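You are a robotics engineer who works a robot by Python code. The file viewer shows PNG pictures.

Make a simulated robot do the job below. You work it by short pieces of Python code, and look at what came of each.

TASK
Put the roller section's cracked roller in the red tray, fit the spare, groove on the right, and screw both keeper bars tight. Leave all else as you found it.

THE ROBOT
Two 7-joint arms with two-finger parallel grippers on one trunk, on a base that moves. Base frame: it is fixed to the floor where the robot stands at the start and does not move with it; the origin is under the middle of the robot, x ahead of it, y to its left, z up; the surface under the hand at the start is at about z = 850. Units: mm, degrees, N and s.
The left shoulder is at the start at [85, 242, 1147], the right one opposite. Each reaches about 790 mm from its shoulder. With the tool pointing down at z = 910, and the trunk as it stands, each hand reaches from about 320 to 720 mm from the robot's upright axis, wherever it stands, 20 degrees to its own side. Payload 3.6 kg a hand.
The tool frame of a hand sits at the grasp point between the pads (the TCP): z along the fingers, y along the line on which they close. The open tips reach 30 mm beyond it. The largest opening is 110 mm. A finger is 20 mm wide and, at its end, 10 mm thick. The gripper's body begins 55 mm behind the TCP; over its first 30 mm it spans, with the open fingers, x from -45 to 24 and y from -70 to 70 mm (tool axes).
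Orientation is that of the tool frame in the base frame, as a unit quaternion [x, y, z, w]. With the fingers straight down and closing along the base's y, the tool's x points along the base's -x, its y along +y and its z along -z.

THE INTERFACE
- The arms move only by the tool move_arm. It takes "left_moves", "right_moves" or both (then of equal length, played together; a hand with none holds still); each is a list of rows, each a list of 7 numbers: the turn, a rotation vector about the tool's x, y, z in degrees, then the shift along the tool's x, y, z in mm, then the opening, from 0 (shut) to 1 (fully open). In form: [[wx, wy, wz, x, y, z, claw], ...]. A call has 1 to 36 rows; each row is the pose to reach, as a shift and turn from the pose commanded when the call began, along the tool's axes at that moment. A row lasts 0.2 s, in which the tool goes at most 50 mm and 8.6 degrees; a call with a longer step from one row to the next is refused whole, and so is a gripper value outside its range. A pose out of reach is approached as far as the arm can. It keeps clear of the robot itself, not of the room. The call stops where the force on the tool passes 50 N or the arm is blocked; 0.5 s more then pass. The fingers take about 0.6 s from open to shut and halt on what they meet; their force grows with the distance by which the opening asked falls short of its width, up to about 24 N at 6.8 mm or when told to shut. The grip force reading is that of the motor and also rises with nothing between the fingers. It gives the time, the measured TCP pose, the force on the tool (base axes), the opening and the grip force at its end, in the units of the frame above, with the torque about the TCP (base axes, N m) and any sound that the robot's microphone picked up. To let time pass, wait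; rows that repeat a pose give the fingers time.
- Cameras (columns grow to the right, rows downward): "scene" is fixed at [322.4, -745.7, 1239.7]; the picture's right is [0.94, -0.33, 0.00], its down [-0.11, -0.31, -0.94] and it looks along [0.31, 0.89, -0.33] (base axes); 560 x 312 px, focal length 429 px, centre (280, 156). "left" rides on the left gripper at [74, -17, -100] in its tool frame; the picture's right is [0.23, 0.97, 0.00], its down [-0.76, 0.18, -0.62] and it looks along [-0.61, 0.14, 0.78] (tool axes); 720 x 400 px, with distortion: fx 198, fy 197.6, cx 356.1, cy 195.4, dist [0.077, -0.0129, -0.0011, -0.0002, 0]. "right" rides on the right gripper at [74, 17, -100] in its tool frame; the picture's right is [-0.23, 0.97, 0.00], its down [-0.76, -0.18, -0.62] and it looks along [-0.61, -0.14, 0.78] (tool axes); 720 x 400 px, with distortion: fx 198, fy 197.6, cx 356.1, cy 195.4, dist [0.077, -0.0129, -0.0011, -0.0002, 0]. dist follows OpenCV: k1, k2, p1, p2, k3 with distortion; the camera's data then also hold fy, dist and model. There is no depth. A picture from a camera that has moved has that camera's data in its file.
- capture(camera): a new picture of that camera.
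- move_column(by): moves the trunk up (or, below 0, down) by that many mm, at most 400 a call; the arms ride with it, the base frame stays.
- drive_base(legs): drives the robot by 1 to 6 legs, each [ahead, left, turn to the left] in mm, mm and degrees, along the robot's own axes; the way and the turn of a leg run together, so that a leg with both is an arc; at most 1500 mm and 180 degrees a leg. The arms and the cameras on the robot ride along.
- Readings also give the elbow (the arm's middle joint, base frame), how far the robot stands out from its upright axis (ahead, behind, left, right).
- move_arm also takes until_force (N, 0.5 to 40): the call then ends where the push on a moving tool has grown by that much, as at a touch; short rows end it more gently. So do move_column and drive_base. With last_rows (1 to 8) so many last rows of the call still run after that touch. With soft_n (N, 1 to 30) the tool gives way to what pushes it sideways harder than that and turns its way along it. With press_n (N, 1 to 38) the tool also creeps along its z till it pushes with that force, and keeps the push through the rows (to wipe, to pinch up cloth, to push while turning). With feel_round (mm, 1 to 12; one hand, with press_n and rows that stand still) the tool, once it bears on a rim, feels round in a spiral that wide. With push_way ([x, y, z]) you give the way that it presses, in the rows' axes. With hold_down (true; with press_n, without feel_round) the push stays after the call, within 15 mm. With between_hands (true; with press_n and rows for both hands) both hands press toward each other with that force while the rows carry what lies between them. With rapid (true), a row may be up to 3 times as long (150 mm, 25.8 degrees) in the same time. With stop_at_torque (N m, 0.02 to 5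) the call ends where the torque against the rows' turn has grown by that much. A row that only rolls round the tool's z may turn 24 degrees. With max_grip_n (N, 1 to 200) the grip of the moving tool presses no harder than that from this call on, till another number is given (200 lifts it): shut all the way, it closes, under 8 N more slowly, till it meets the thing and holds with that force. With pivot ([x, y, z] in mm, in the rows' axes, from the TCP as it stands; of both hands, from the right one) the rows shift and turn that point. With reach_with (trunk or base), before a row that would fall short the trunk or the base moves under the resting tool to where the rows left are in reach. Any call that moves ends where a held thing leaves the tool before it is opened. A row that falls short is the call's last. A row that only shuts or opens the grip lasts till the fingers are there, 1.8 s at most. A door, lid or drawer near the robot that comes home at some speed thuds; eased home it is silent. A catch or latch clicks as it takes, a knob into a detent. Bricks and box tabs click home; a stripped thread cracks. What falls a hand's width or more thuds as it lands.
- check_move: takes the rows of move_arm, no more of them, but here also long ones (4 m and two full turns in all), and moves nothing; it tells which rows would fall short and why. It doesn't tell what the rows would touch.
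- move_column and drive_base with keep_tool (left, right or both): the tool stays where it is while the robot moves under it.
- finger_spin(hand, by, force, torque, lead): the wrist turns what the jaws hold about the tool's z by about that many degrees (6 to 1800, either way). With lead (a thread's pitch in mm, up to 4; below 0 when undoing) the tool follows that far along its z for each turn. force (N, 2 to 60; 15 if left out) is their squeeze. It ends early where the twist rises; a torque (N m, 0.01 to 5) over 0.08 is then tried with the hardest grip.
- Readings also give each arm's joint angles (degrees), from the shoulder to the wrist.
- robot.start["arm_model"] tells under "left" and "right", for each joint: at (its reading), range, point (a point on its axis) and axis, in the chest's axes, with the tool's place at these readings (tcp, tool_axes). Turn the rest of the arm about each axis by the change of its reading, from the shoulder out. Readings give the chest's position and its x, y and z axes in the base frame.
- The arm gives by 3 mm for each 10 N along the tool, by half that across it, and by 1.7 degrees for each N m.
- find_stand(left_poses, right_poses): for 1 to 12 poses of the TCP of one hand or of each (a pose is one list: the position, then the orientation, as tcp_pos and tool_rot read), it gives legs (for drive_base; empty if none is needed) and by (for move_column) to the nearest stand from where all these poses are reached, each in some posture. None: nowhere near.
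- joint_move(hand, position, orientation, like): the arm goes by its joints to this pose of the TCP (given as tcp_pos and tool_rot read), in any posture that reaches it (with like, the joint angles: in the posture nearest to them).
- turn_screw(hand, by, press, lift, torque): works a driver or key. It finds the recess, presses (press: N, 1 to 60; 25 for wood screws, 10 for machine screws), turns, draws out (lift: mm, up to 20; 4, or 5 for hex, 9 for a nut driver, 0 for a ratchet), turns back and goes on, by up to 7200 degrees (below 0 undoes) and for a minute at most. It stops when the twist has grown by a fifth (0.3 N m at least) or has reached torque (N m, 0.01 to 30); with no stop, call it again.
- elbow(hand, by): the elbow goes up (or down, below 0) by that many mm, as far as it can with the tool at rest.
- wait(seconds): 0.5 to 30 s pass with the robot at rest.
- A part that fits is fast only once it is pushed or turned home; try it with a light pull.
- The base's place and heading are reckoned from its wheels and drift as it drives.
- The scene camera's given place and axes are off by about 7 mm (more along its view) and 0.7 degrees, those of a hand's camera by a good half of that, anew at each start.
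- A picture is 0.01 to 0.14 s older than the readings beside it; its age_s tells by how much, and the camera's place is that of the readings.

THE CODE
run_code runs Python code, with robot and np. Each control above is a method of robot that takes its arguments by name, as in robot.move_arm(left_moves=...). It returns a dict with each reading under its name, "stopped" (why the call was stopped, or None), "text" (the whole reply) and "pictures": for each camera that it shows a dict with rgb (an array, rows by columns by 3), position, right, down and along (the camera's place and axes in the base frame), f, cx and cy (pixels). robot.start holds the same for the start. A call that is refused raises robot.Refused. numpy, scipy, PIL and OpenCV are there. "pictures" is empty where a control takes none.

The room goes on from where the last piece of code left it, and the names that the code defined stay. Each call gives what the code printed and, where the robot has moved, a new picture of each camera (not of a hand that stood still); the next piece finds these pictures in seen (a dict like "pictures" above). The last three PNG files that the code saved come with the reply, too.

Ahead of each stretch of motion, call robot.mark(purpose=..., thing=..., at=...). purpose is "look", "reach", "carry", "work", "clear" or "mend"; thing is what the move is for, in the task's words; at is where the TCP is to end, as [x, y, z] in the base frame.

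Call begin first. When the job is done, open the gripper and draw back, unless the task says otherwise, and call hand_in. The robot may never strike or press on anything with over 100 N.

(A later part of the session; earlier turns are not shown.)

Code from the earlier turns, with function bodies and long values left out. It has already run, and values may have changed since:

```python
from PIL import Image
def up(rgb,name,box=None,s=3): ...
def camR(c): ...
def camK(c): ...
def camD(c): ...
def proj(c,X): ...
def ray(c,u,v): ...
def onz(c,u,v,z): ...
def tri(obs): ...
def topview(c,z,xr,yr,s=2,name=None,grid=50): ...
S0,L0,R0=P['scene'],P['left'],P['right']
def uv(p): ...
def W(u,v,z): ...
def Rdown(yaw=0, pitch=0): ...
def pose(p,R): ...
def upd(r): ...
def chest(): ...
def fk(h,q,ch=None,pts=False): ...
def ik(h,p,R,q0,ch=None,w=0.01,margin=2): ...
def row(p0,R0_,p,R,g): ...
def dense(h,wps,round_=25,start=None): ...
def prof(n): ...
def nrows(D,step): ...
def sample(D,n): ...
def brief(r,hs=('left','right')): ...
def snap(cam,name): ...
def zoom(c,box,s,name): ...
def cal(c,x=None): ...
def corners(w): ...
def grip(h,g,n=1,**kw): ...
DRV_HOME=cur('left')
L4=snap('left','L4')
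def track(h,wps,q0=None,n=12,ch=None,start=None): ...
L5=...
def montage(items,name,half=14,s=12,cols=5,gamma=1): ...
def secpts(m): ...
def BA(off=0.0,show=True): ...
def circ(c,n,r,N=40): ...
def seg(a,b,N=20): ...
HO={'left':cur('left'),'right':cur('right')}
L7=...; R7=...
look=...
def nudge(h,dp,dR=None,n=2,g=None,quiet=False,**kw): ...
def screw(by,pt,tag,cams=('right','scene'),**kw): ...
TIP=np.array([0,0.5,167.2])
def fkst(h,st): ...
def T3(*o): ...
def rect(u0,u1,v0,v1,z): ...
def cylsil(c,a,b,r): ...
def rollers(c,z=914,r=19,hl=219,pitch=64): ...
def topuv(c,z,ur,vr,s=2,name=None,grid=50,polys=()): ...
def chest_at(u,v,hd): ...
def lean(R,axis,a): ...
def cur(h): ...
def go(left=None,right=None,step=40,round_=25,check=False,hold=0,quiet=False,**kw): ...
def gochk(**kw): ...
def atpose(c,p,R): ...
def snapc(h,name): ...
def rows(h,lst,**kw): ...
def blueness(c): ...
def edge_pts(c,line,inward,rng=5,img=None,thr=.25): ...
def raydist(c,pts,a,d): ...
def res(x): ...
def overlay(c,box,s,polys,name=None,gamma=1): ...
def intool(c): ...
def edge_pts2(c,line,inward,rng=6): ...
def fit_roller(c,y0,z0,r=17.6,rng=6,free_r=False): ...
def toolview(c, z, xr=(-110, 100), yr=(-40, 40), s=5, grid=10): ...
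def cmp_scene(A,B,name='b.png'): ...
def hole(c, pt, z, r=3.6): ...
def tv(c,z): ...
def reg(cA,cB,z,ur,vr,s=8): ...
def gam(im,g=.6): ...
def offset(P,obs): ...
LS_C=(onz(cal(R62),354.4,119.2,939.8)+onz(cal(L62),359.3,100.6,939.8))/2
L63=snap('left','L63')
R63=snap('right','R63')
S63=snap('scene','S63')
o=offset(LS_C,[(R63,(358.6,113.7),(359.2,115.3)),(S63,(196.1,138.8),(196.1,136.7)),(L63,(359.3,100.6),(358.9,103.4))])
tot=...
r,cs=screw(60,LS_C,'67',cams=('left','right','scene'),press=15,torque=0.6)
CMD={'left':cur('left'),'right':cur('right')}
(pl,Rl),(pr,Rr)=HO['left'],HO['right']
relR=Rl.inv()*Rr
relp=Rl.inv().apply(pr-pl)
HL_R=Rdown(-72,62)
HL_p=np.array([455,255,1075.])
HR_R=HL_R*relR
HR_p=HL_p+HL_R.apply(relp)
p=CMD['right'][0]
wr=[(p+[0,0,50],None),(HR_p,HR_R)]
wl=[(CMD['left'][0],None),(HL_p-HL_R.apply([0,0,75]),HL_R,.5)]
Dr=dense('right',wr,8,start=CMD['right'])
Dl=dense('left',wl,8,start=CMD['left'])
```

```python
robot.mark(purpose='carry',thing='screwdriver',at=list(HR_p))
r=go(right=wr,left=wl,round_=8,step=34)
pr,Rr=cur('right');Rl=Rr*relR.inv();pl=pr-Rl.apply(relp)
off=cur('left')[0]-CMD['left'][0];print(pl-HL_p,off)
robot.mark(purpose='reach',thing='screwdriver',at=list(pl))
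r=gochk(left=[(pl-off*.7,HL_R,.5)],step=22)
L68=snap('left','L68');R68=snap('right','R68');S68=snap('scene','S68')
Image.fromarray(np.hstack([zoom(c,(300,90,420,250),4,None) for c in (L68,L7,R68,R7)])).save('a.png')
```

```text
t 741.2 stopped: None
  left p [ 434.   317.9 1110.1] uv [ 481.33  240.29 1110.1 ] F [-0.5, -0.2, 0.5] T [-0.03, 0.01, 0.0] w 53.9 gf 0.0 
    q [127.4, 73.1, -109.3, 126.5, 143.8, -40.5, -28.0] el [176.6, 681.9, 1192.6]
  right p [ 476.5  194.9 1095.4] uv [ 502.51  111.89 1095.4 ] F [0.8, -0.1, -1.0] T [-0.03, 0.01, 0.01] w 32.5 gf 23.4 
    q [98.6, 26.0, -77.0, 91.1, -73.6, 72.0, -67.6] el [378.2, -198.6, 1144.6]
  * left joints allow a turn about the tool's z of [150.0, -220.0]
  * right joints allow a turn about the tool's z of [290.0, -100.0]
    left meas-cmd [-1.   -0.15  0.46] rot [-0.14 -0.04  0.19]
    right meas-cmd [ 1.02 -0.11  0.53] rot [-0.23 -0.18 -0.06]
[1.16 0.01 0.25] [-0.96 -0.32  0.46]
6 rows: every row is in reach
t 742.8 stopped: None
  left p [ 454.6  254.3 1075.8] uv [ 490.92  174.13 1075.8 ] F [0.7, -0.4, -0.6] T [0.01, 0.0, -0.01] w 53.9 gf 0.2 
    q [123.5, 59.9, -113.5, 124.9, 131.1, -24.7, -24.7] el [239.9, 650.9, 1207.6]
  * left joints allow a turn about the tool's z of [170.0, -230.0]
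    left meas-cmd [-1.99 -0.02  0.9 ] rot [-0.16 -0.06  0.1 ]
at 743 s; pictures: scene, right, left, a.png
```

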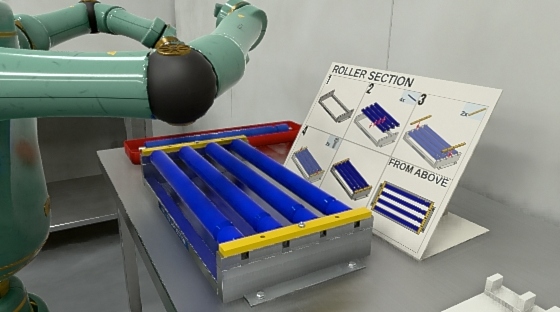

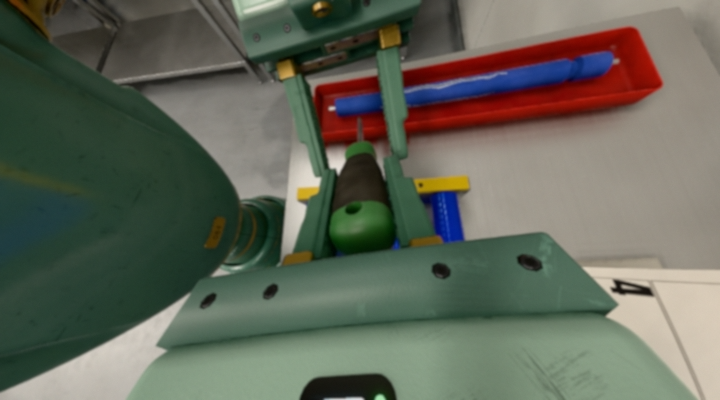

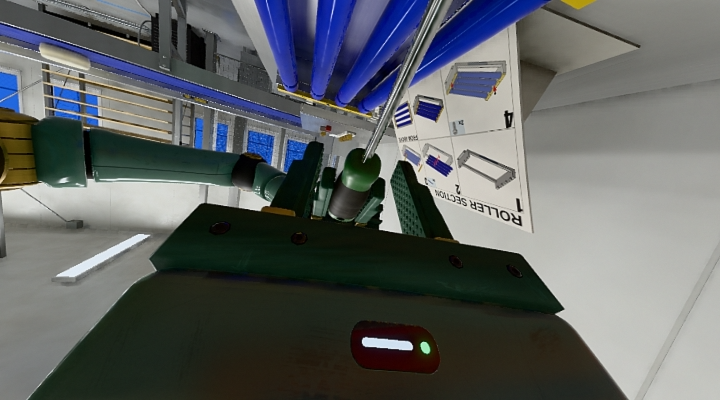

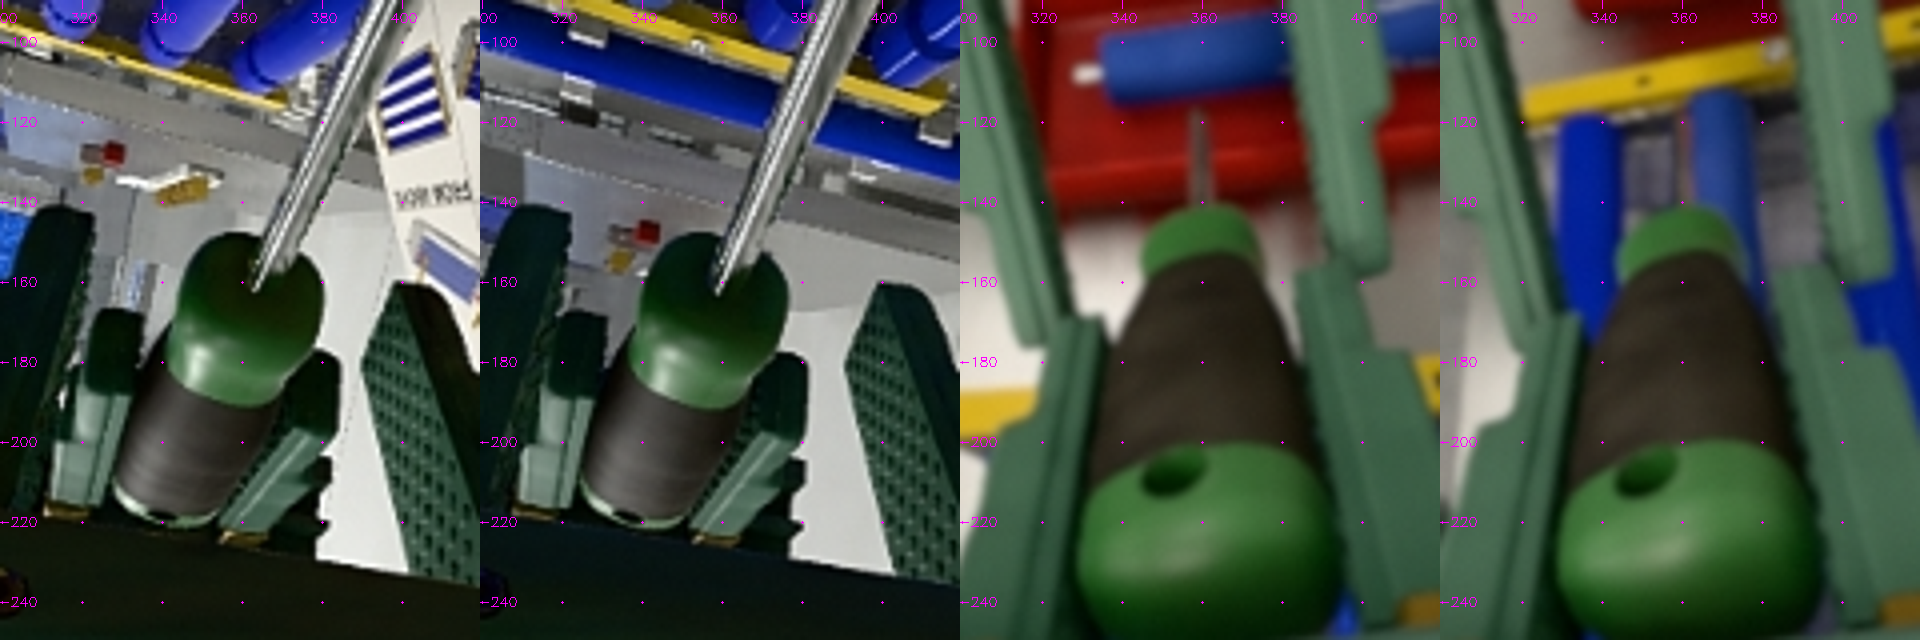

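```python
r=grip('left',0.0)
assert 23<r['left_grip_width']<30
REST_R=np.array([400,-75,1150.])
robot.mark(purpose='clear',thing='screwdriver',at=list(REST_R))
r=grip('right',0.55)
p,R=CMD['right']
r=gochk(right=[(p-R.apply([0,0,105]),R,.6),(REST_R,Rdown(-60,-25),1.0)],round_=12,step=36)
L69=snap('left','L69')
print('tray right rim',[uv(onz(cal(R68),a,b,886)) for a,b in ((660,86),(520,109),(420,126))],uv(DRV_HOME[0]))
Image.fromarray(np.hstack([zoom(c,(300,60,420,230),4,None) for c in (L69,L5)])).save('a.png')
topuv(R68,886,(600,940),(180,460),3,'b.png',grid=20);
```

```text
t 743.9 stopped: None
  left p [ 457.8  255.4 1076.3] uv [ 494.26  174.68 1076.3 ] F [1.9, 0.9, 0.2] T [0.03, 0.01, 0.11] w 25.9 gf 23.9 
    q [123.4, 59.8, -113.4, 124.7, 131.0, -24.9, -24.5] el [242.5, 651.3, 1207.3]
  * left_mean force [1.11, 0.61, -0.18]
  * right_mean force [-1.25, -0.67, 0.06]
  * left joints allow a turn about the tool's z of [170.0, -230.0]
t 744.5 stopped: None
  right p [ 475.7  195.5 1094.9] uv [ 501.82  112.62 1094.9 ] F [-0.2, -0.6, -0.1] T [-0.02, -0.03, -0.03] w 60.2 gf 0.1 
    q [98.7, 25.9, -77.1, 91.2, -73.8, 72.0, -67.5] el [376.1, -197.7, 1142.9]
  * left_mean force [0.93, 0.54, -0.02]
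  * right_mean force [-0.97, -0.53, 0.45]
  * right joints allow a turn about the tool's z of [290.0, -100.0]
12 rows: every row is in reach
t 747.3 stopped: None
  right p [ 399.7  -74.7 1147.9] uv [ 381.42 -140.93 1147.9 ] F [0.4, 0.1, 0.4] T [0.02, -0.01, -0.02] w 108.3 gf 0.0 
    q [122.3, 59.9, -85.0, 108.8, -89.5, 120.2, -102.3] el [256.5, -343.5, 1218.0]
  * right joints allow a turn about the tool's z of [270.0, -70.0]
    right meas-cmd [-1.23  0.96 -1.45] rot [-0.14 -0.5  -0.02]
tray right rim [array([893.09, 310.18, 886.  ]), array([727.7 , 304.55, 886.  ]), array([576.89, 297.83, 886.  ])] [804.28 254.22 881.3 ]
at 747 s; pictures: scene, right, left, a.png, b.png
```

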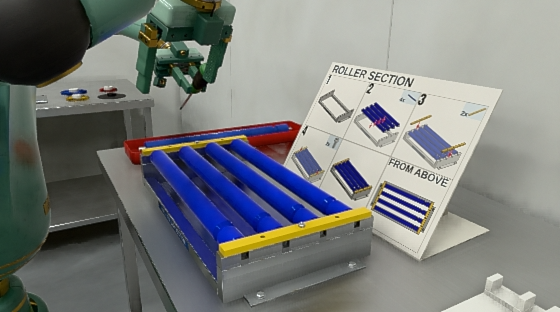

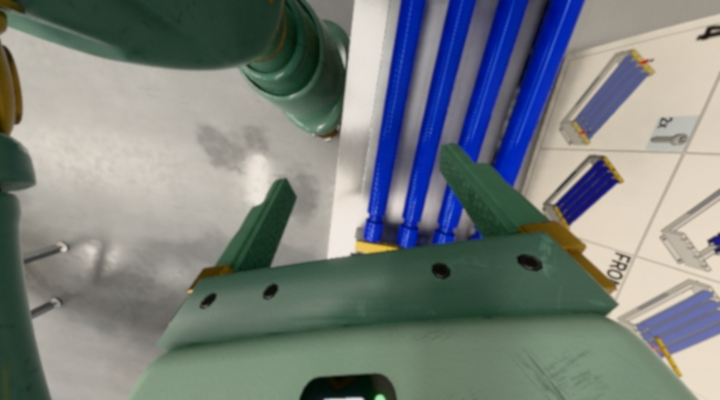

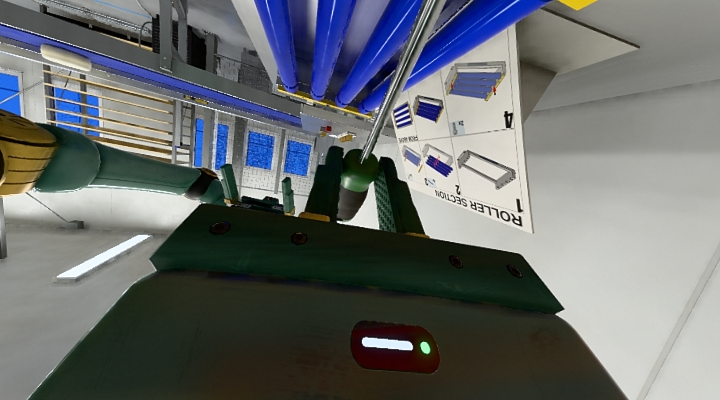

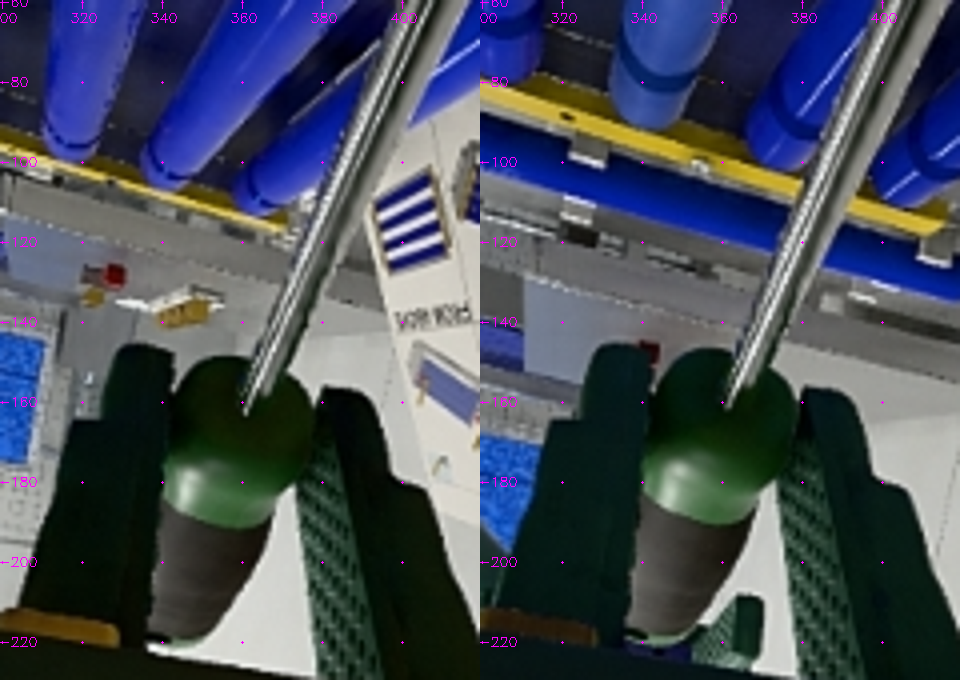

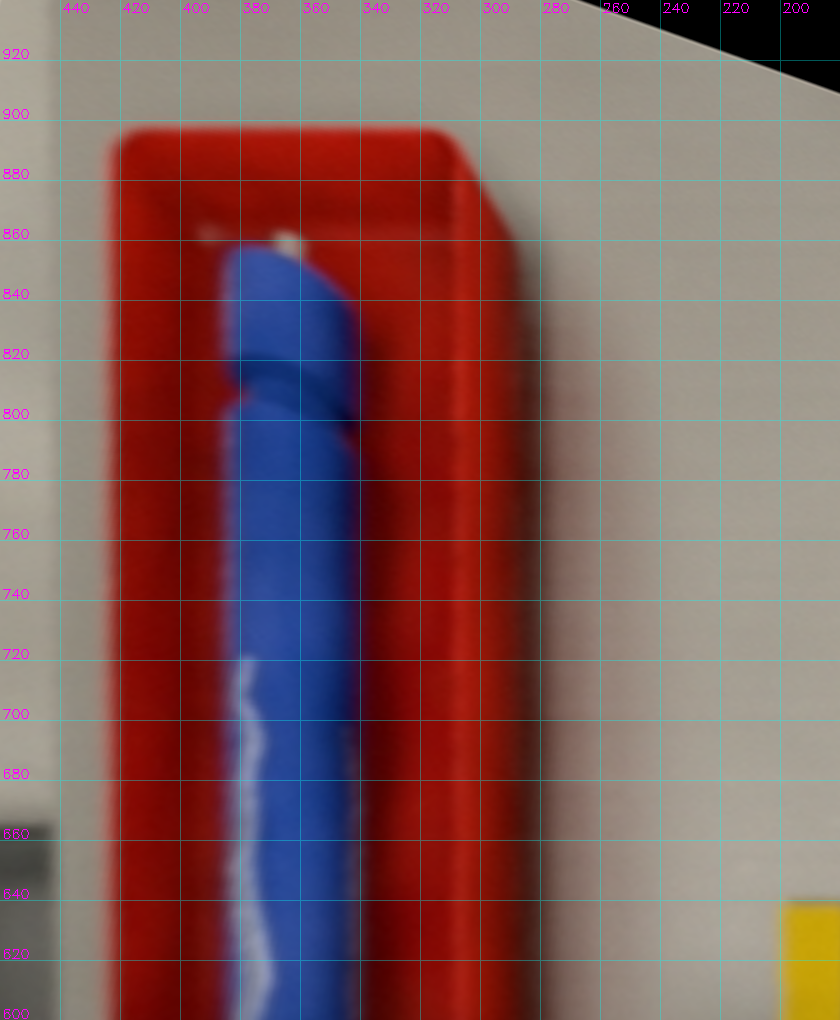

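```python
Rg=Rdown(10.3,30);off=cur('left')[0]-CMD['left'][0];print(off)
PH=W(803.5,255.5,880.3)
robot.mark(purpose='carry',thing='screwdriver',at=list(PH))
wl=[(W(745,255,1030),Rg),(PH+W(-8,0,55),Rg),(PH+[0,0,9],Rg)]
go(left=wl+[(PH,Rg)],check=True,round_=16,step=38)
r=gochk(left=wl,round_=16,step=38)
off=cur('left')[0]-CMD['left'][0];PH=PH-[0,0,off[2]]
r=go(left=[(PH,Rg)],step=4,hold=1,until_force=3)
L70=snap('left','L70')
Image.fromarray(np.hstack([zoom(c,(280,0,480,230),4,None) for c in (L70,L4)])).save('a.png')
```

```text
[-1.9   1.1   0.25]
20 rows: every row is in reach
20 rows: every row is in reach
t 751.8 stopped: None
  left p [748.3 387.7 887.8] uv [802.89 256.18 887.8 ] F [0.1, 0.2, -0.1] T [0.0, 0.02, 0.01] w 25.9 gf 23.8 
    q [98.7, 12.6, -116.1, 36.0, 106.8, -56.6, 54.7] el [384.4, 438.6, 1129.0]
  * left joints allow a turn about the tool's z of [230.0, -120.0]
    left meas-cmd [-0.71  0.3  -0.52] rot [-0.09  0.13  0.1 ]
t 753.2 stopped: None
  left p [748.9 387.8 881.3] uv [803.5  256.18 881.3 ] F [0.5, -0.5, 1.0] T [-0.02, -0.01, 0.0] w 25.9 gf 23.5 
    q [97.7, 12.1, -115.8, 34.7, 106.5, -56.0, 53.9] el [382.3, 437.8, 1118.6]
  * left joints allow a turn about the tool's z of [220.0, -120.0]
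    left meas-cmd [-0.19  0.37  1.37] rot [-0.06  0.05  0.01]
at 753 s; pictures: scene, left, a.png
```

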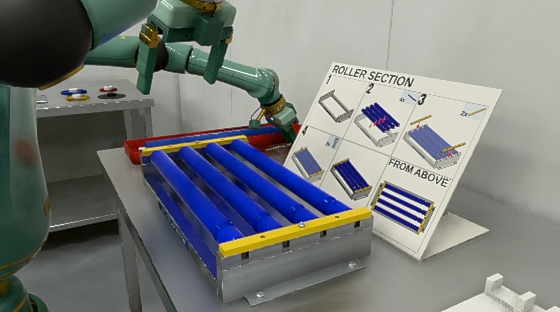

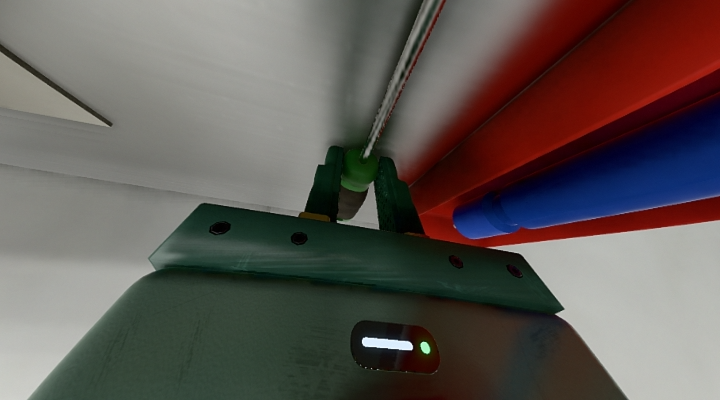

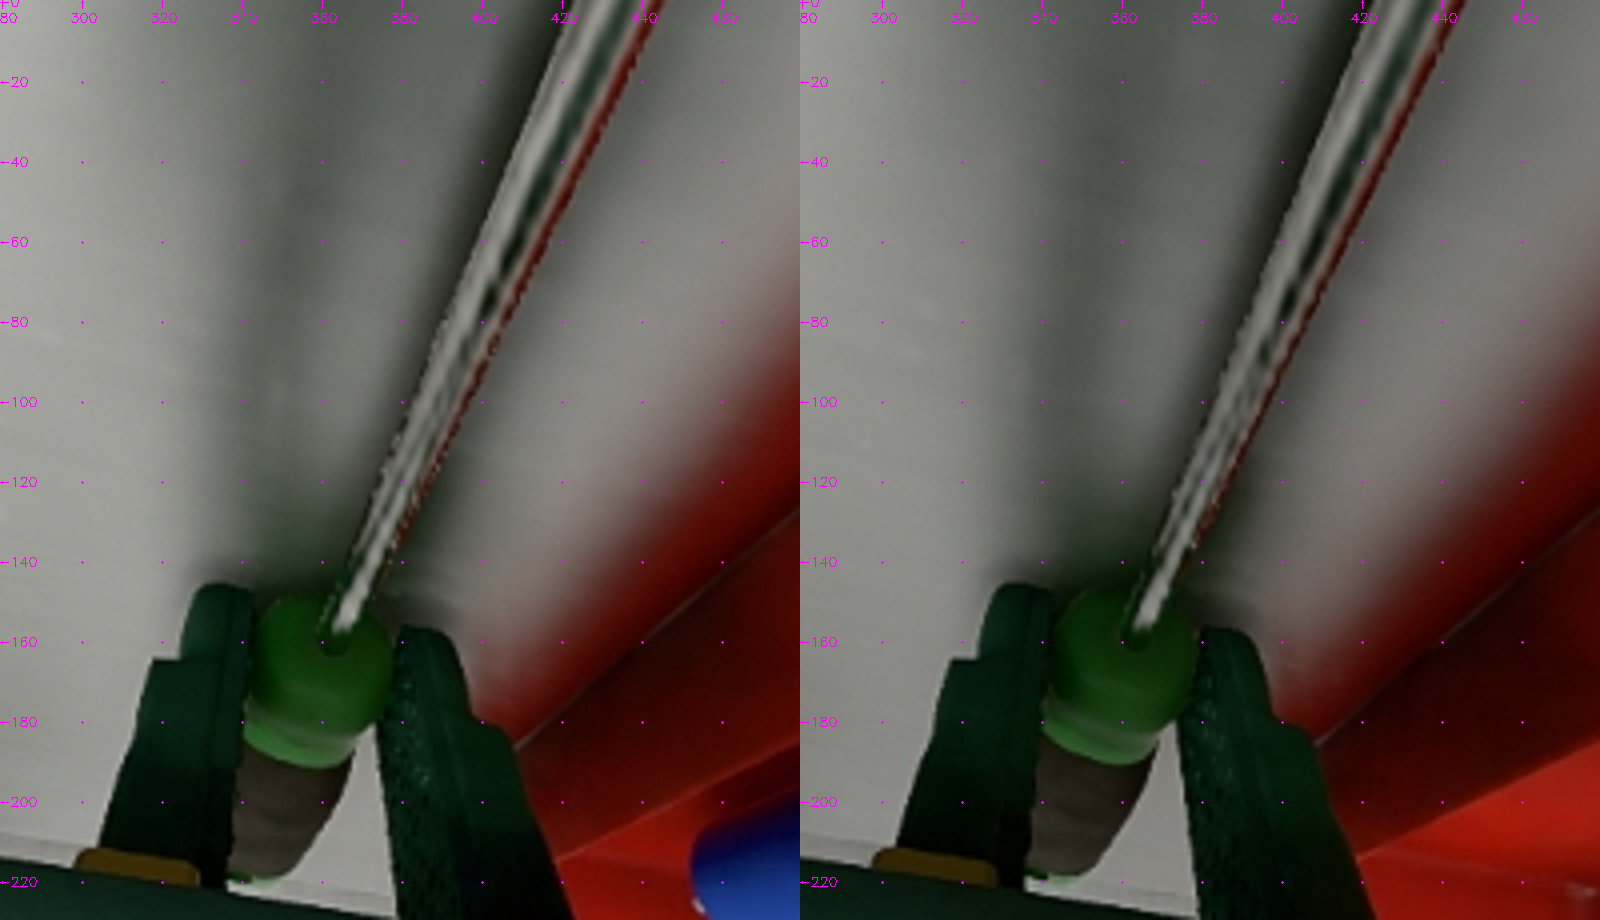

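```python
REST_L=np.array([450,350,1110.])
robot.mark(purpose='clear',thing='screwdriver',at=list(REST_L))
r=rows('left',[(PH,Rg,.38)])
zt=Rg.apply([0,0,1])
r=gochk(left=[(PH+W(-30,0,95),Rg,.4),(PH+W(-100,0,170),Rdown(10,22),.7),(REST_L,Rdown(5,10),1.0)],round_=14,step=36)
L71=snap('left','L71');S71=snap('scene','S71');R71=snap('right','R71')
print('card corner',uv(onz(cal(L70),112,124,851)),uv(onz(cal(L4),94,120,851)))
Image.fromarray(np.vstack([zoom(c,(110,50,520,312),3,None) for c in (S71,S0)])).save('a.png')
Image.fromarray(np.vstack([np.hstack([zoom(c,(240,115,310,160),10,None),zoom(c,(180,125,215,160),450/35,None),zoom(c,(284,207,319,242),450/35,None)]) for c in (S71,S0)])).save('b.png')
up(L71['rgb'],'c.png',(0,0,720,270),2.5)
```

```text
t 753.7 stopped: None
  left p [748.7 386.9 881.2] uv [803.15 255.33 881.2 ] F [0.9, -2.0, 1.2] T [0.02, 0.0, -0.02] w 41.6 gf 0.1 
    q [97.7, 12.2, -115.9, 35.1, 106.3, -55.9, 54.1] el [382.3, 437.8, 1118.6]
  * left_mean force [0.46, -0.49, 0.72]
  * right_mean force [-0.1, 0.06, 0.3]
  * left joints allow a turn about the tool's z of [220.0, -120.0]
14 rows: every row is in reach
t 757.1 stopped: None
  left p [ 451.1  347.9 1108.5] uv [ 503.23  266.99 1108.5 ] F [0.7, 0.2, 0.3] T [0.0, 0.0, 0.01] w 108.5 gf 0.2 
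    q [147.9, 41.3, -119.8, 113.7, 141.6, -92.6, 93.7] el [250.1, 577.4, 1322.9]
  * left joints allow a turn about the tool's z of [320.0, -100.0]
    left meas-cmd [ 0.57 -1.84 -0.89] rot [ 0.01  0.02 -0.18]
card corner [849.71  79.78 851.  ] [849.27  72.49 851.  ]
at 757 s; pictures: scene, left, a.png, b.png, c.png
```

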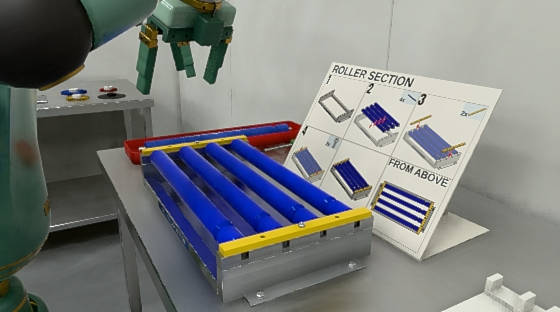

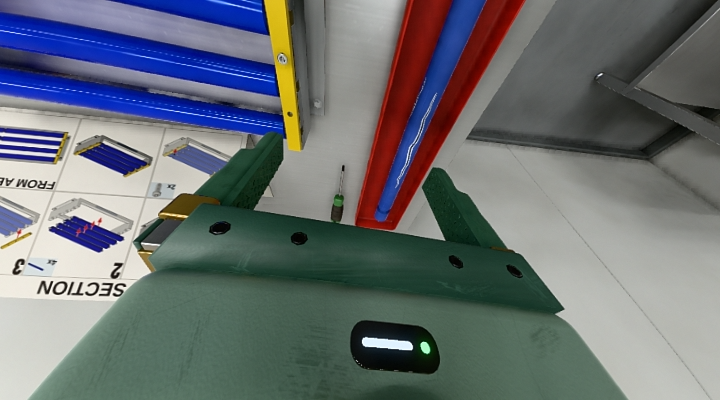

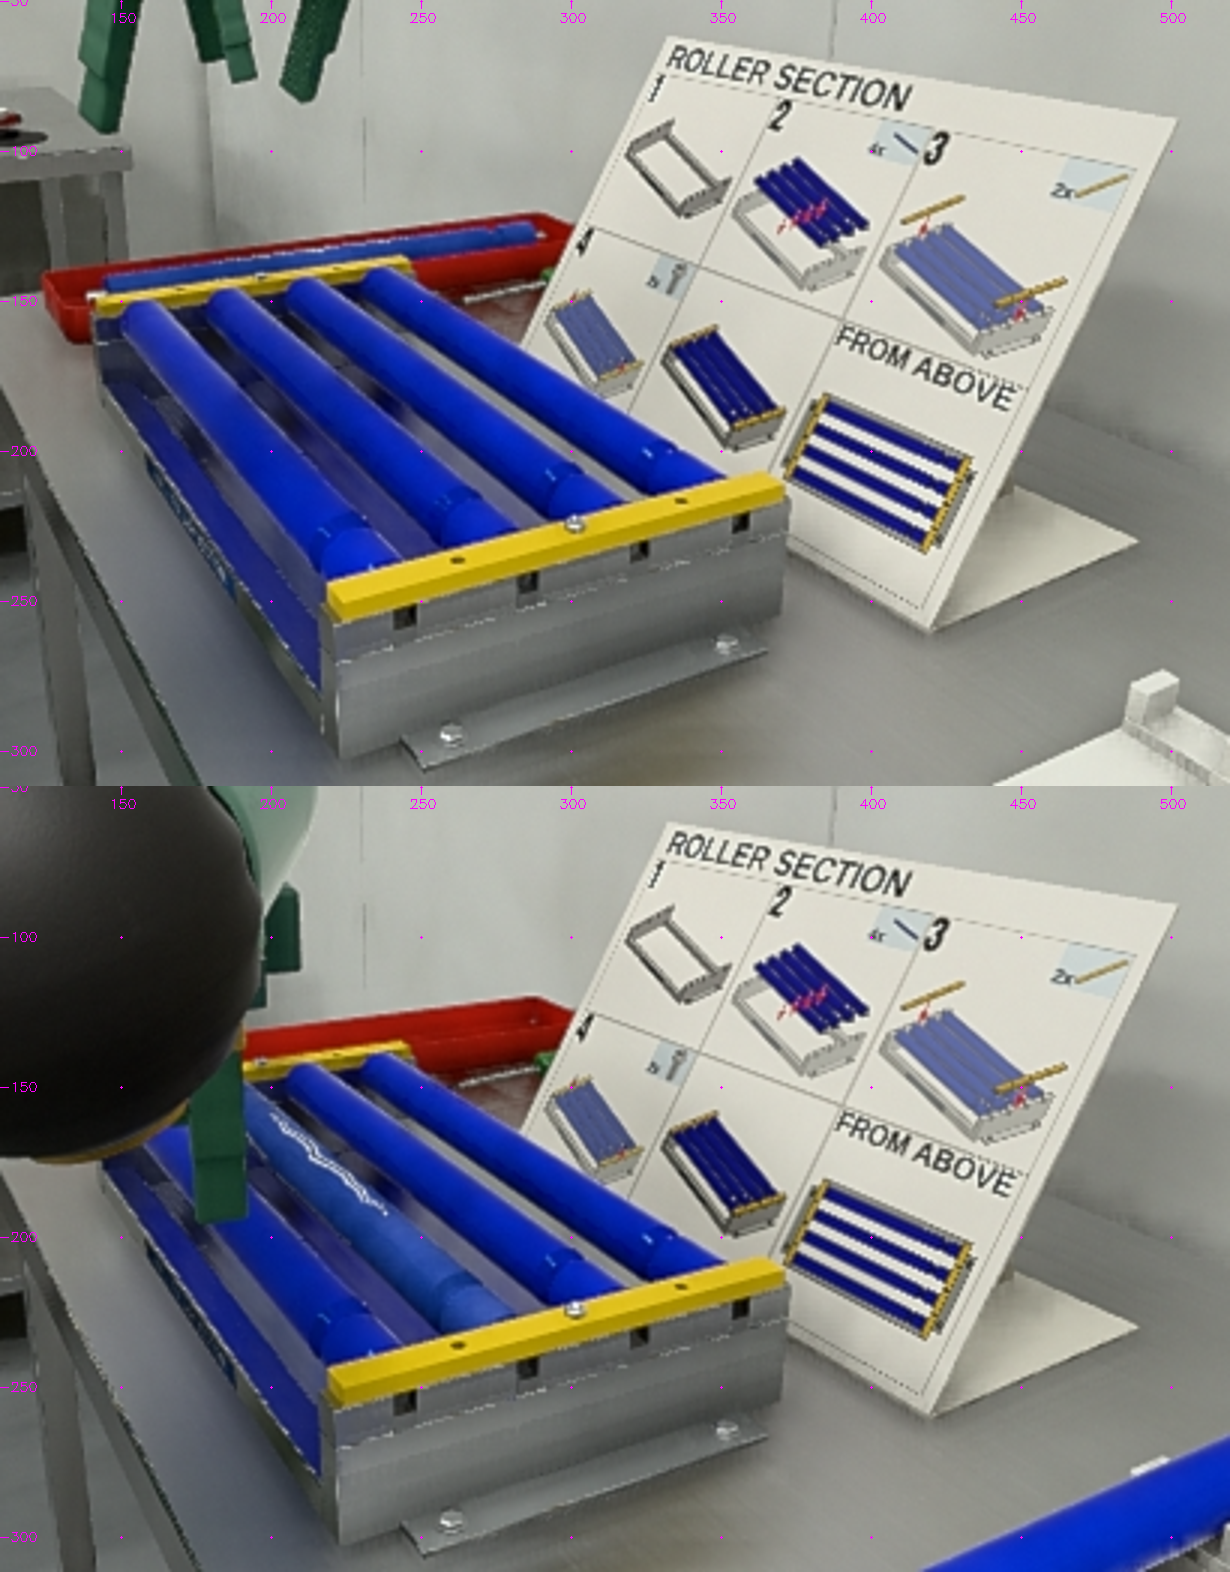

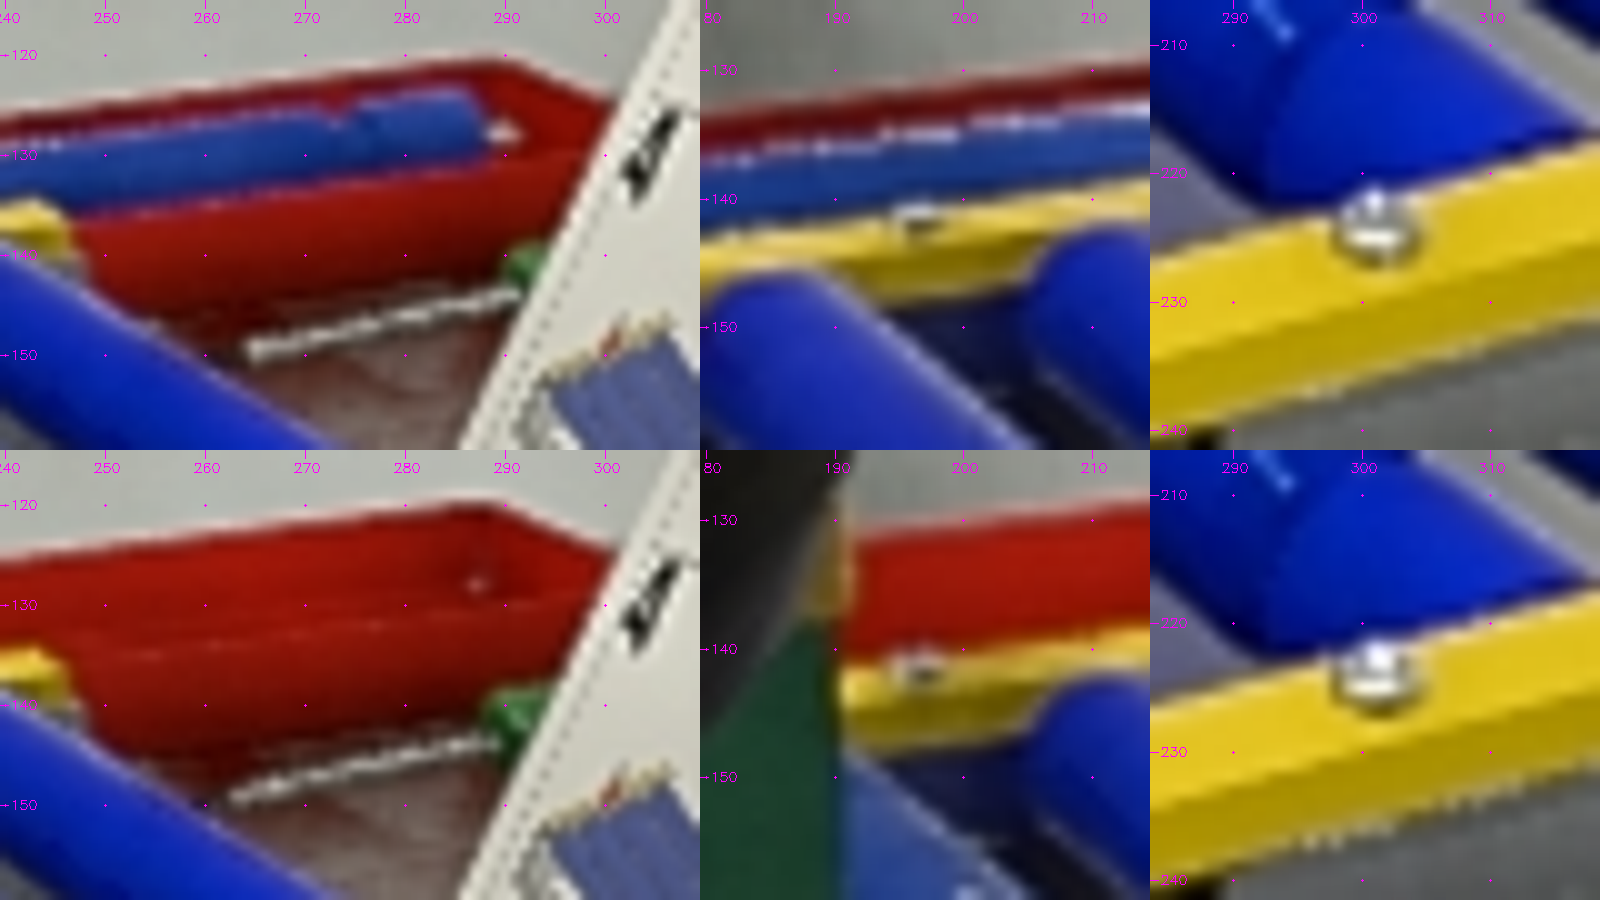

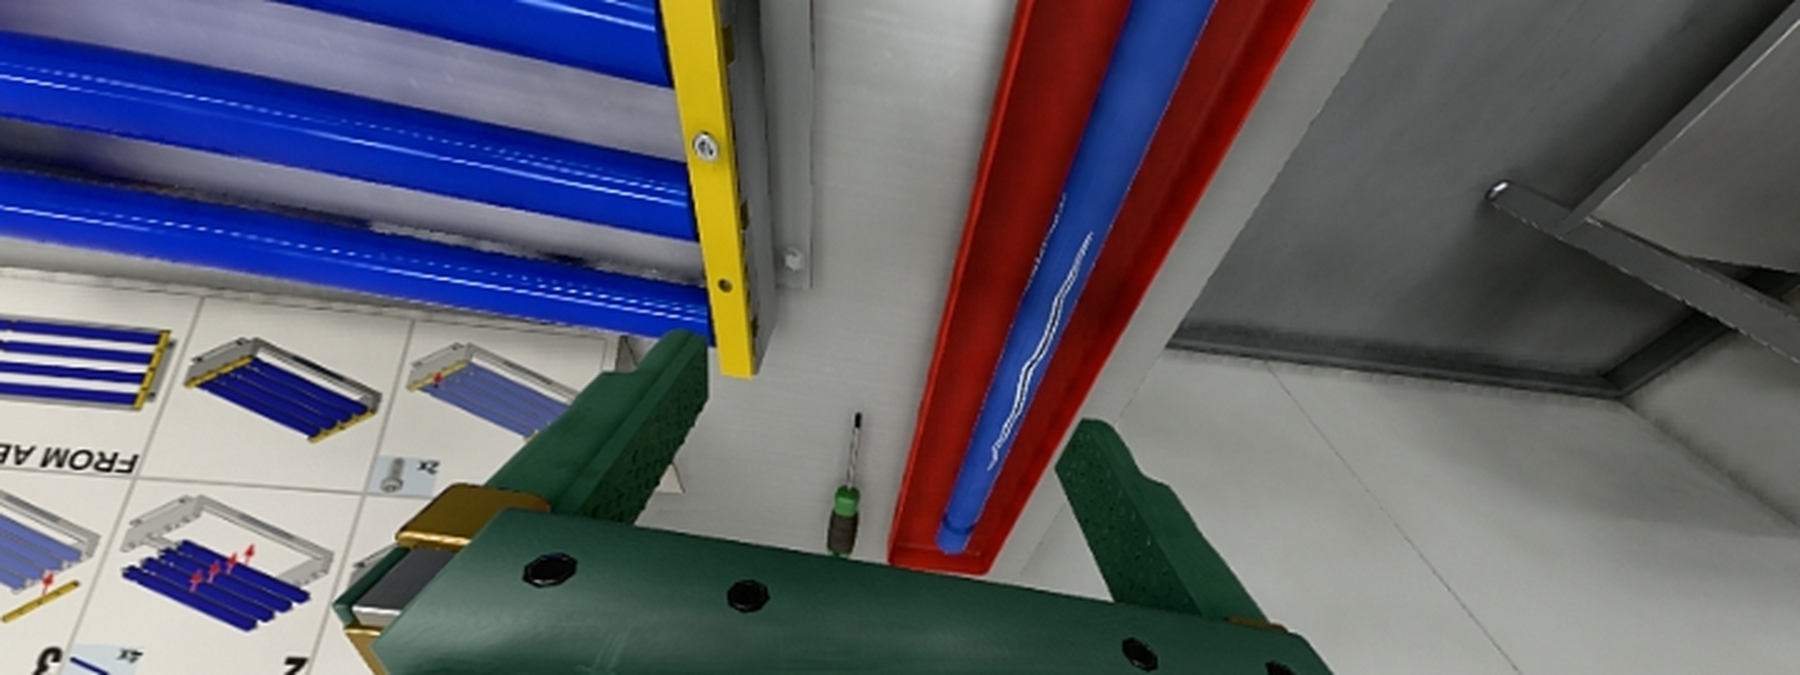

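Request:
hand_in()

```text
Handed in.
```

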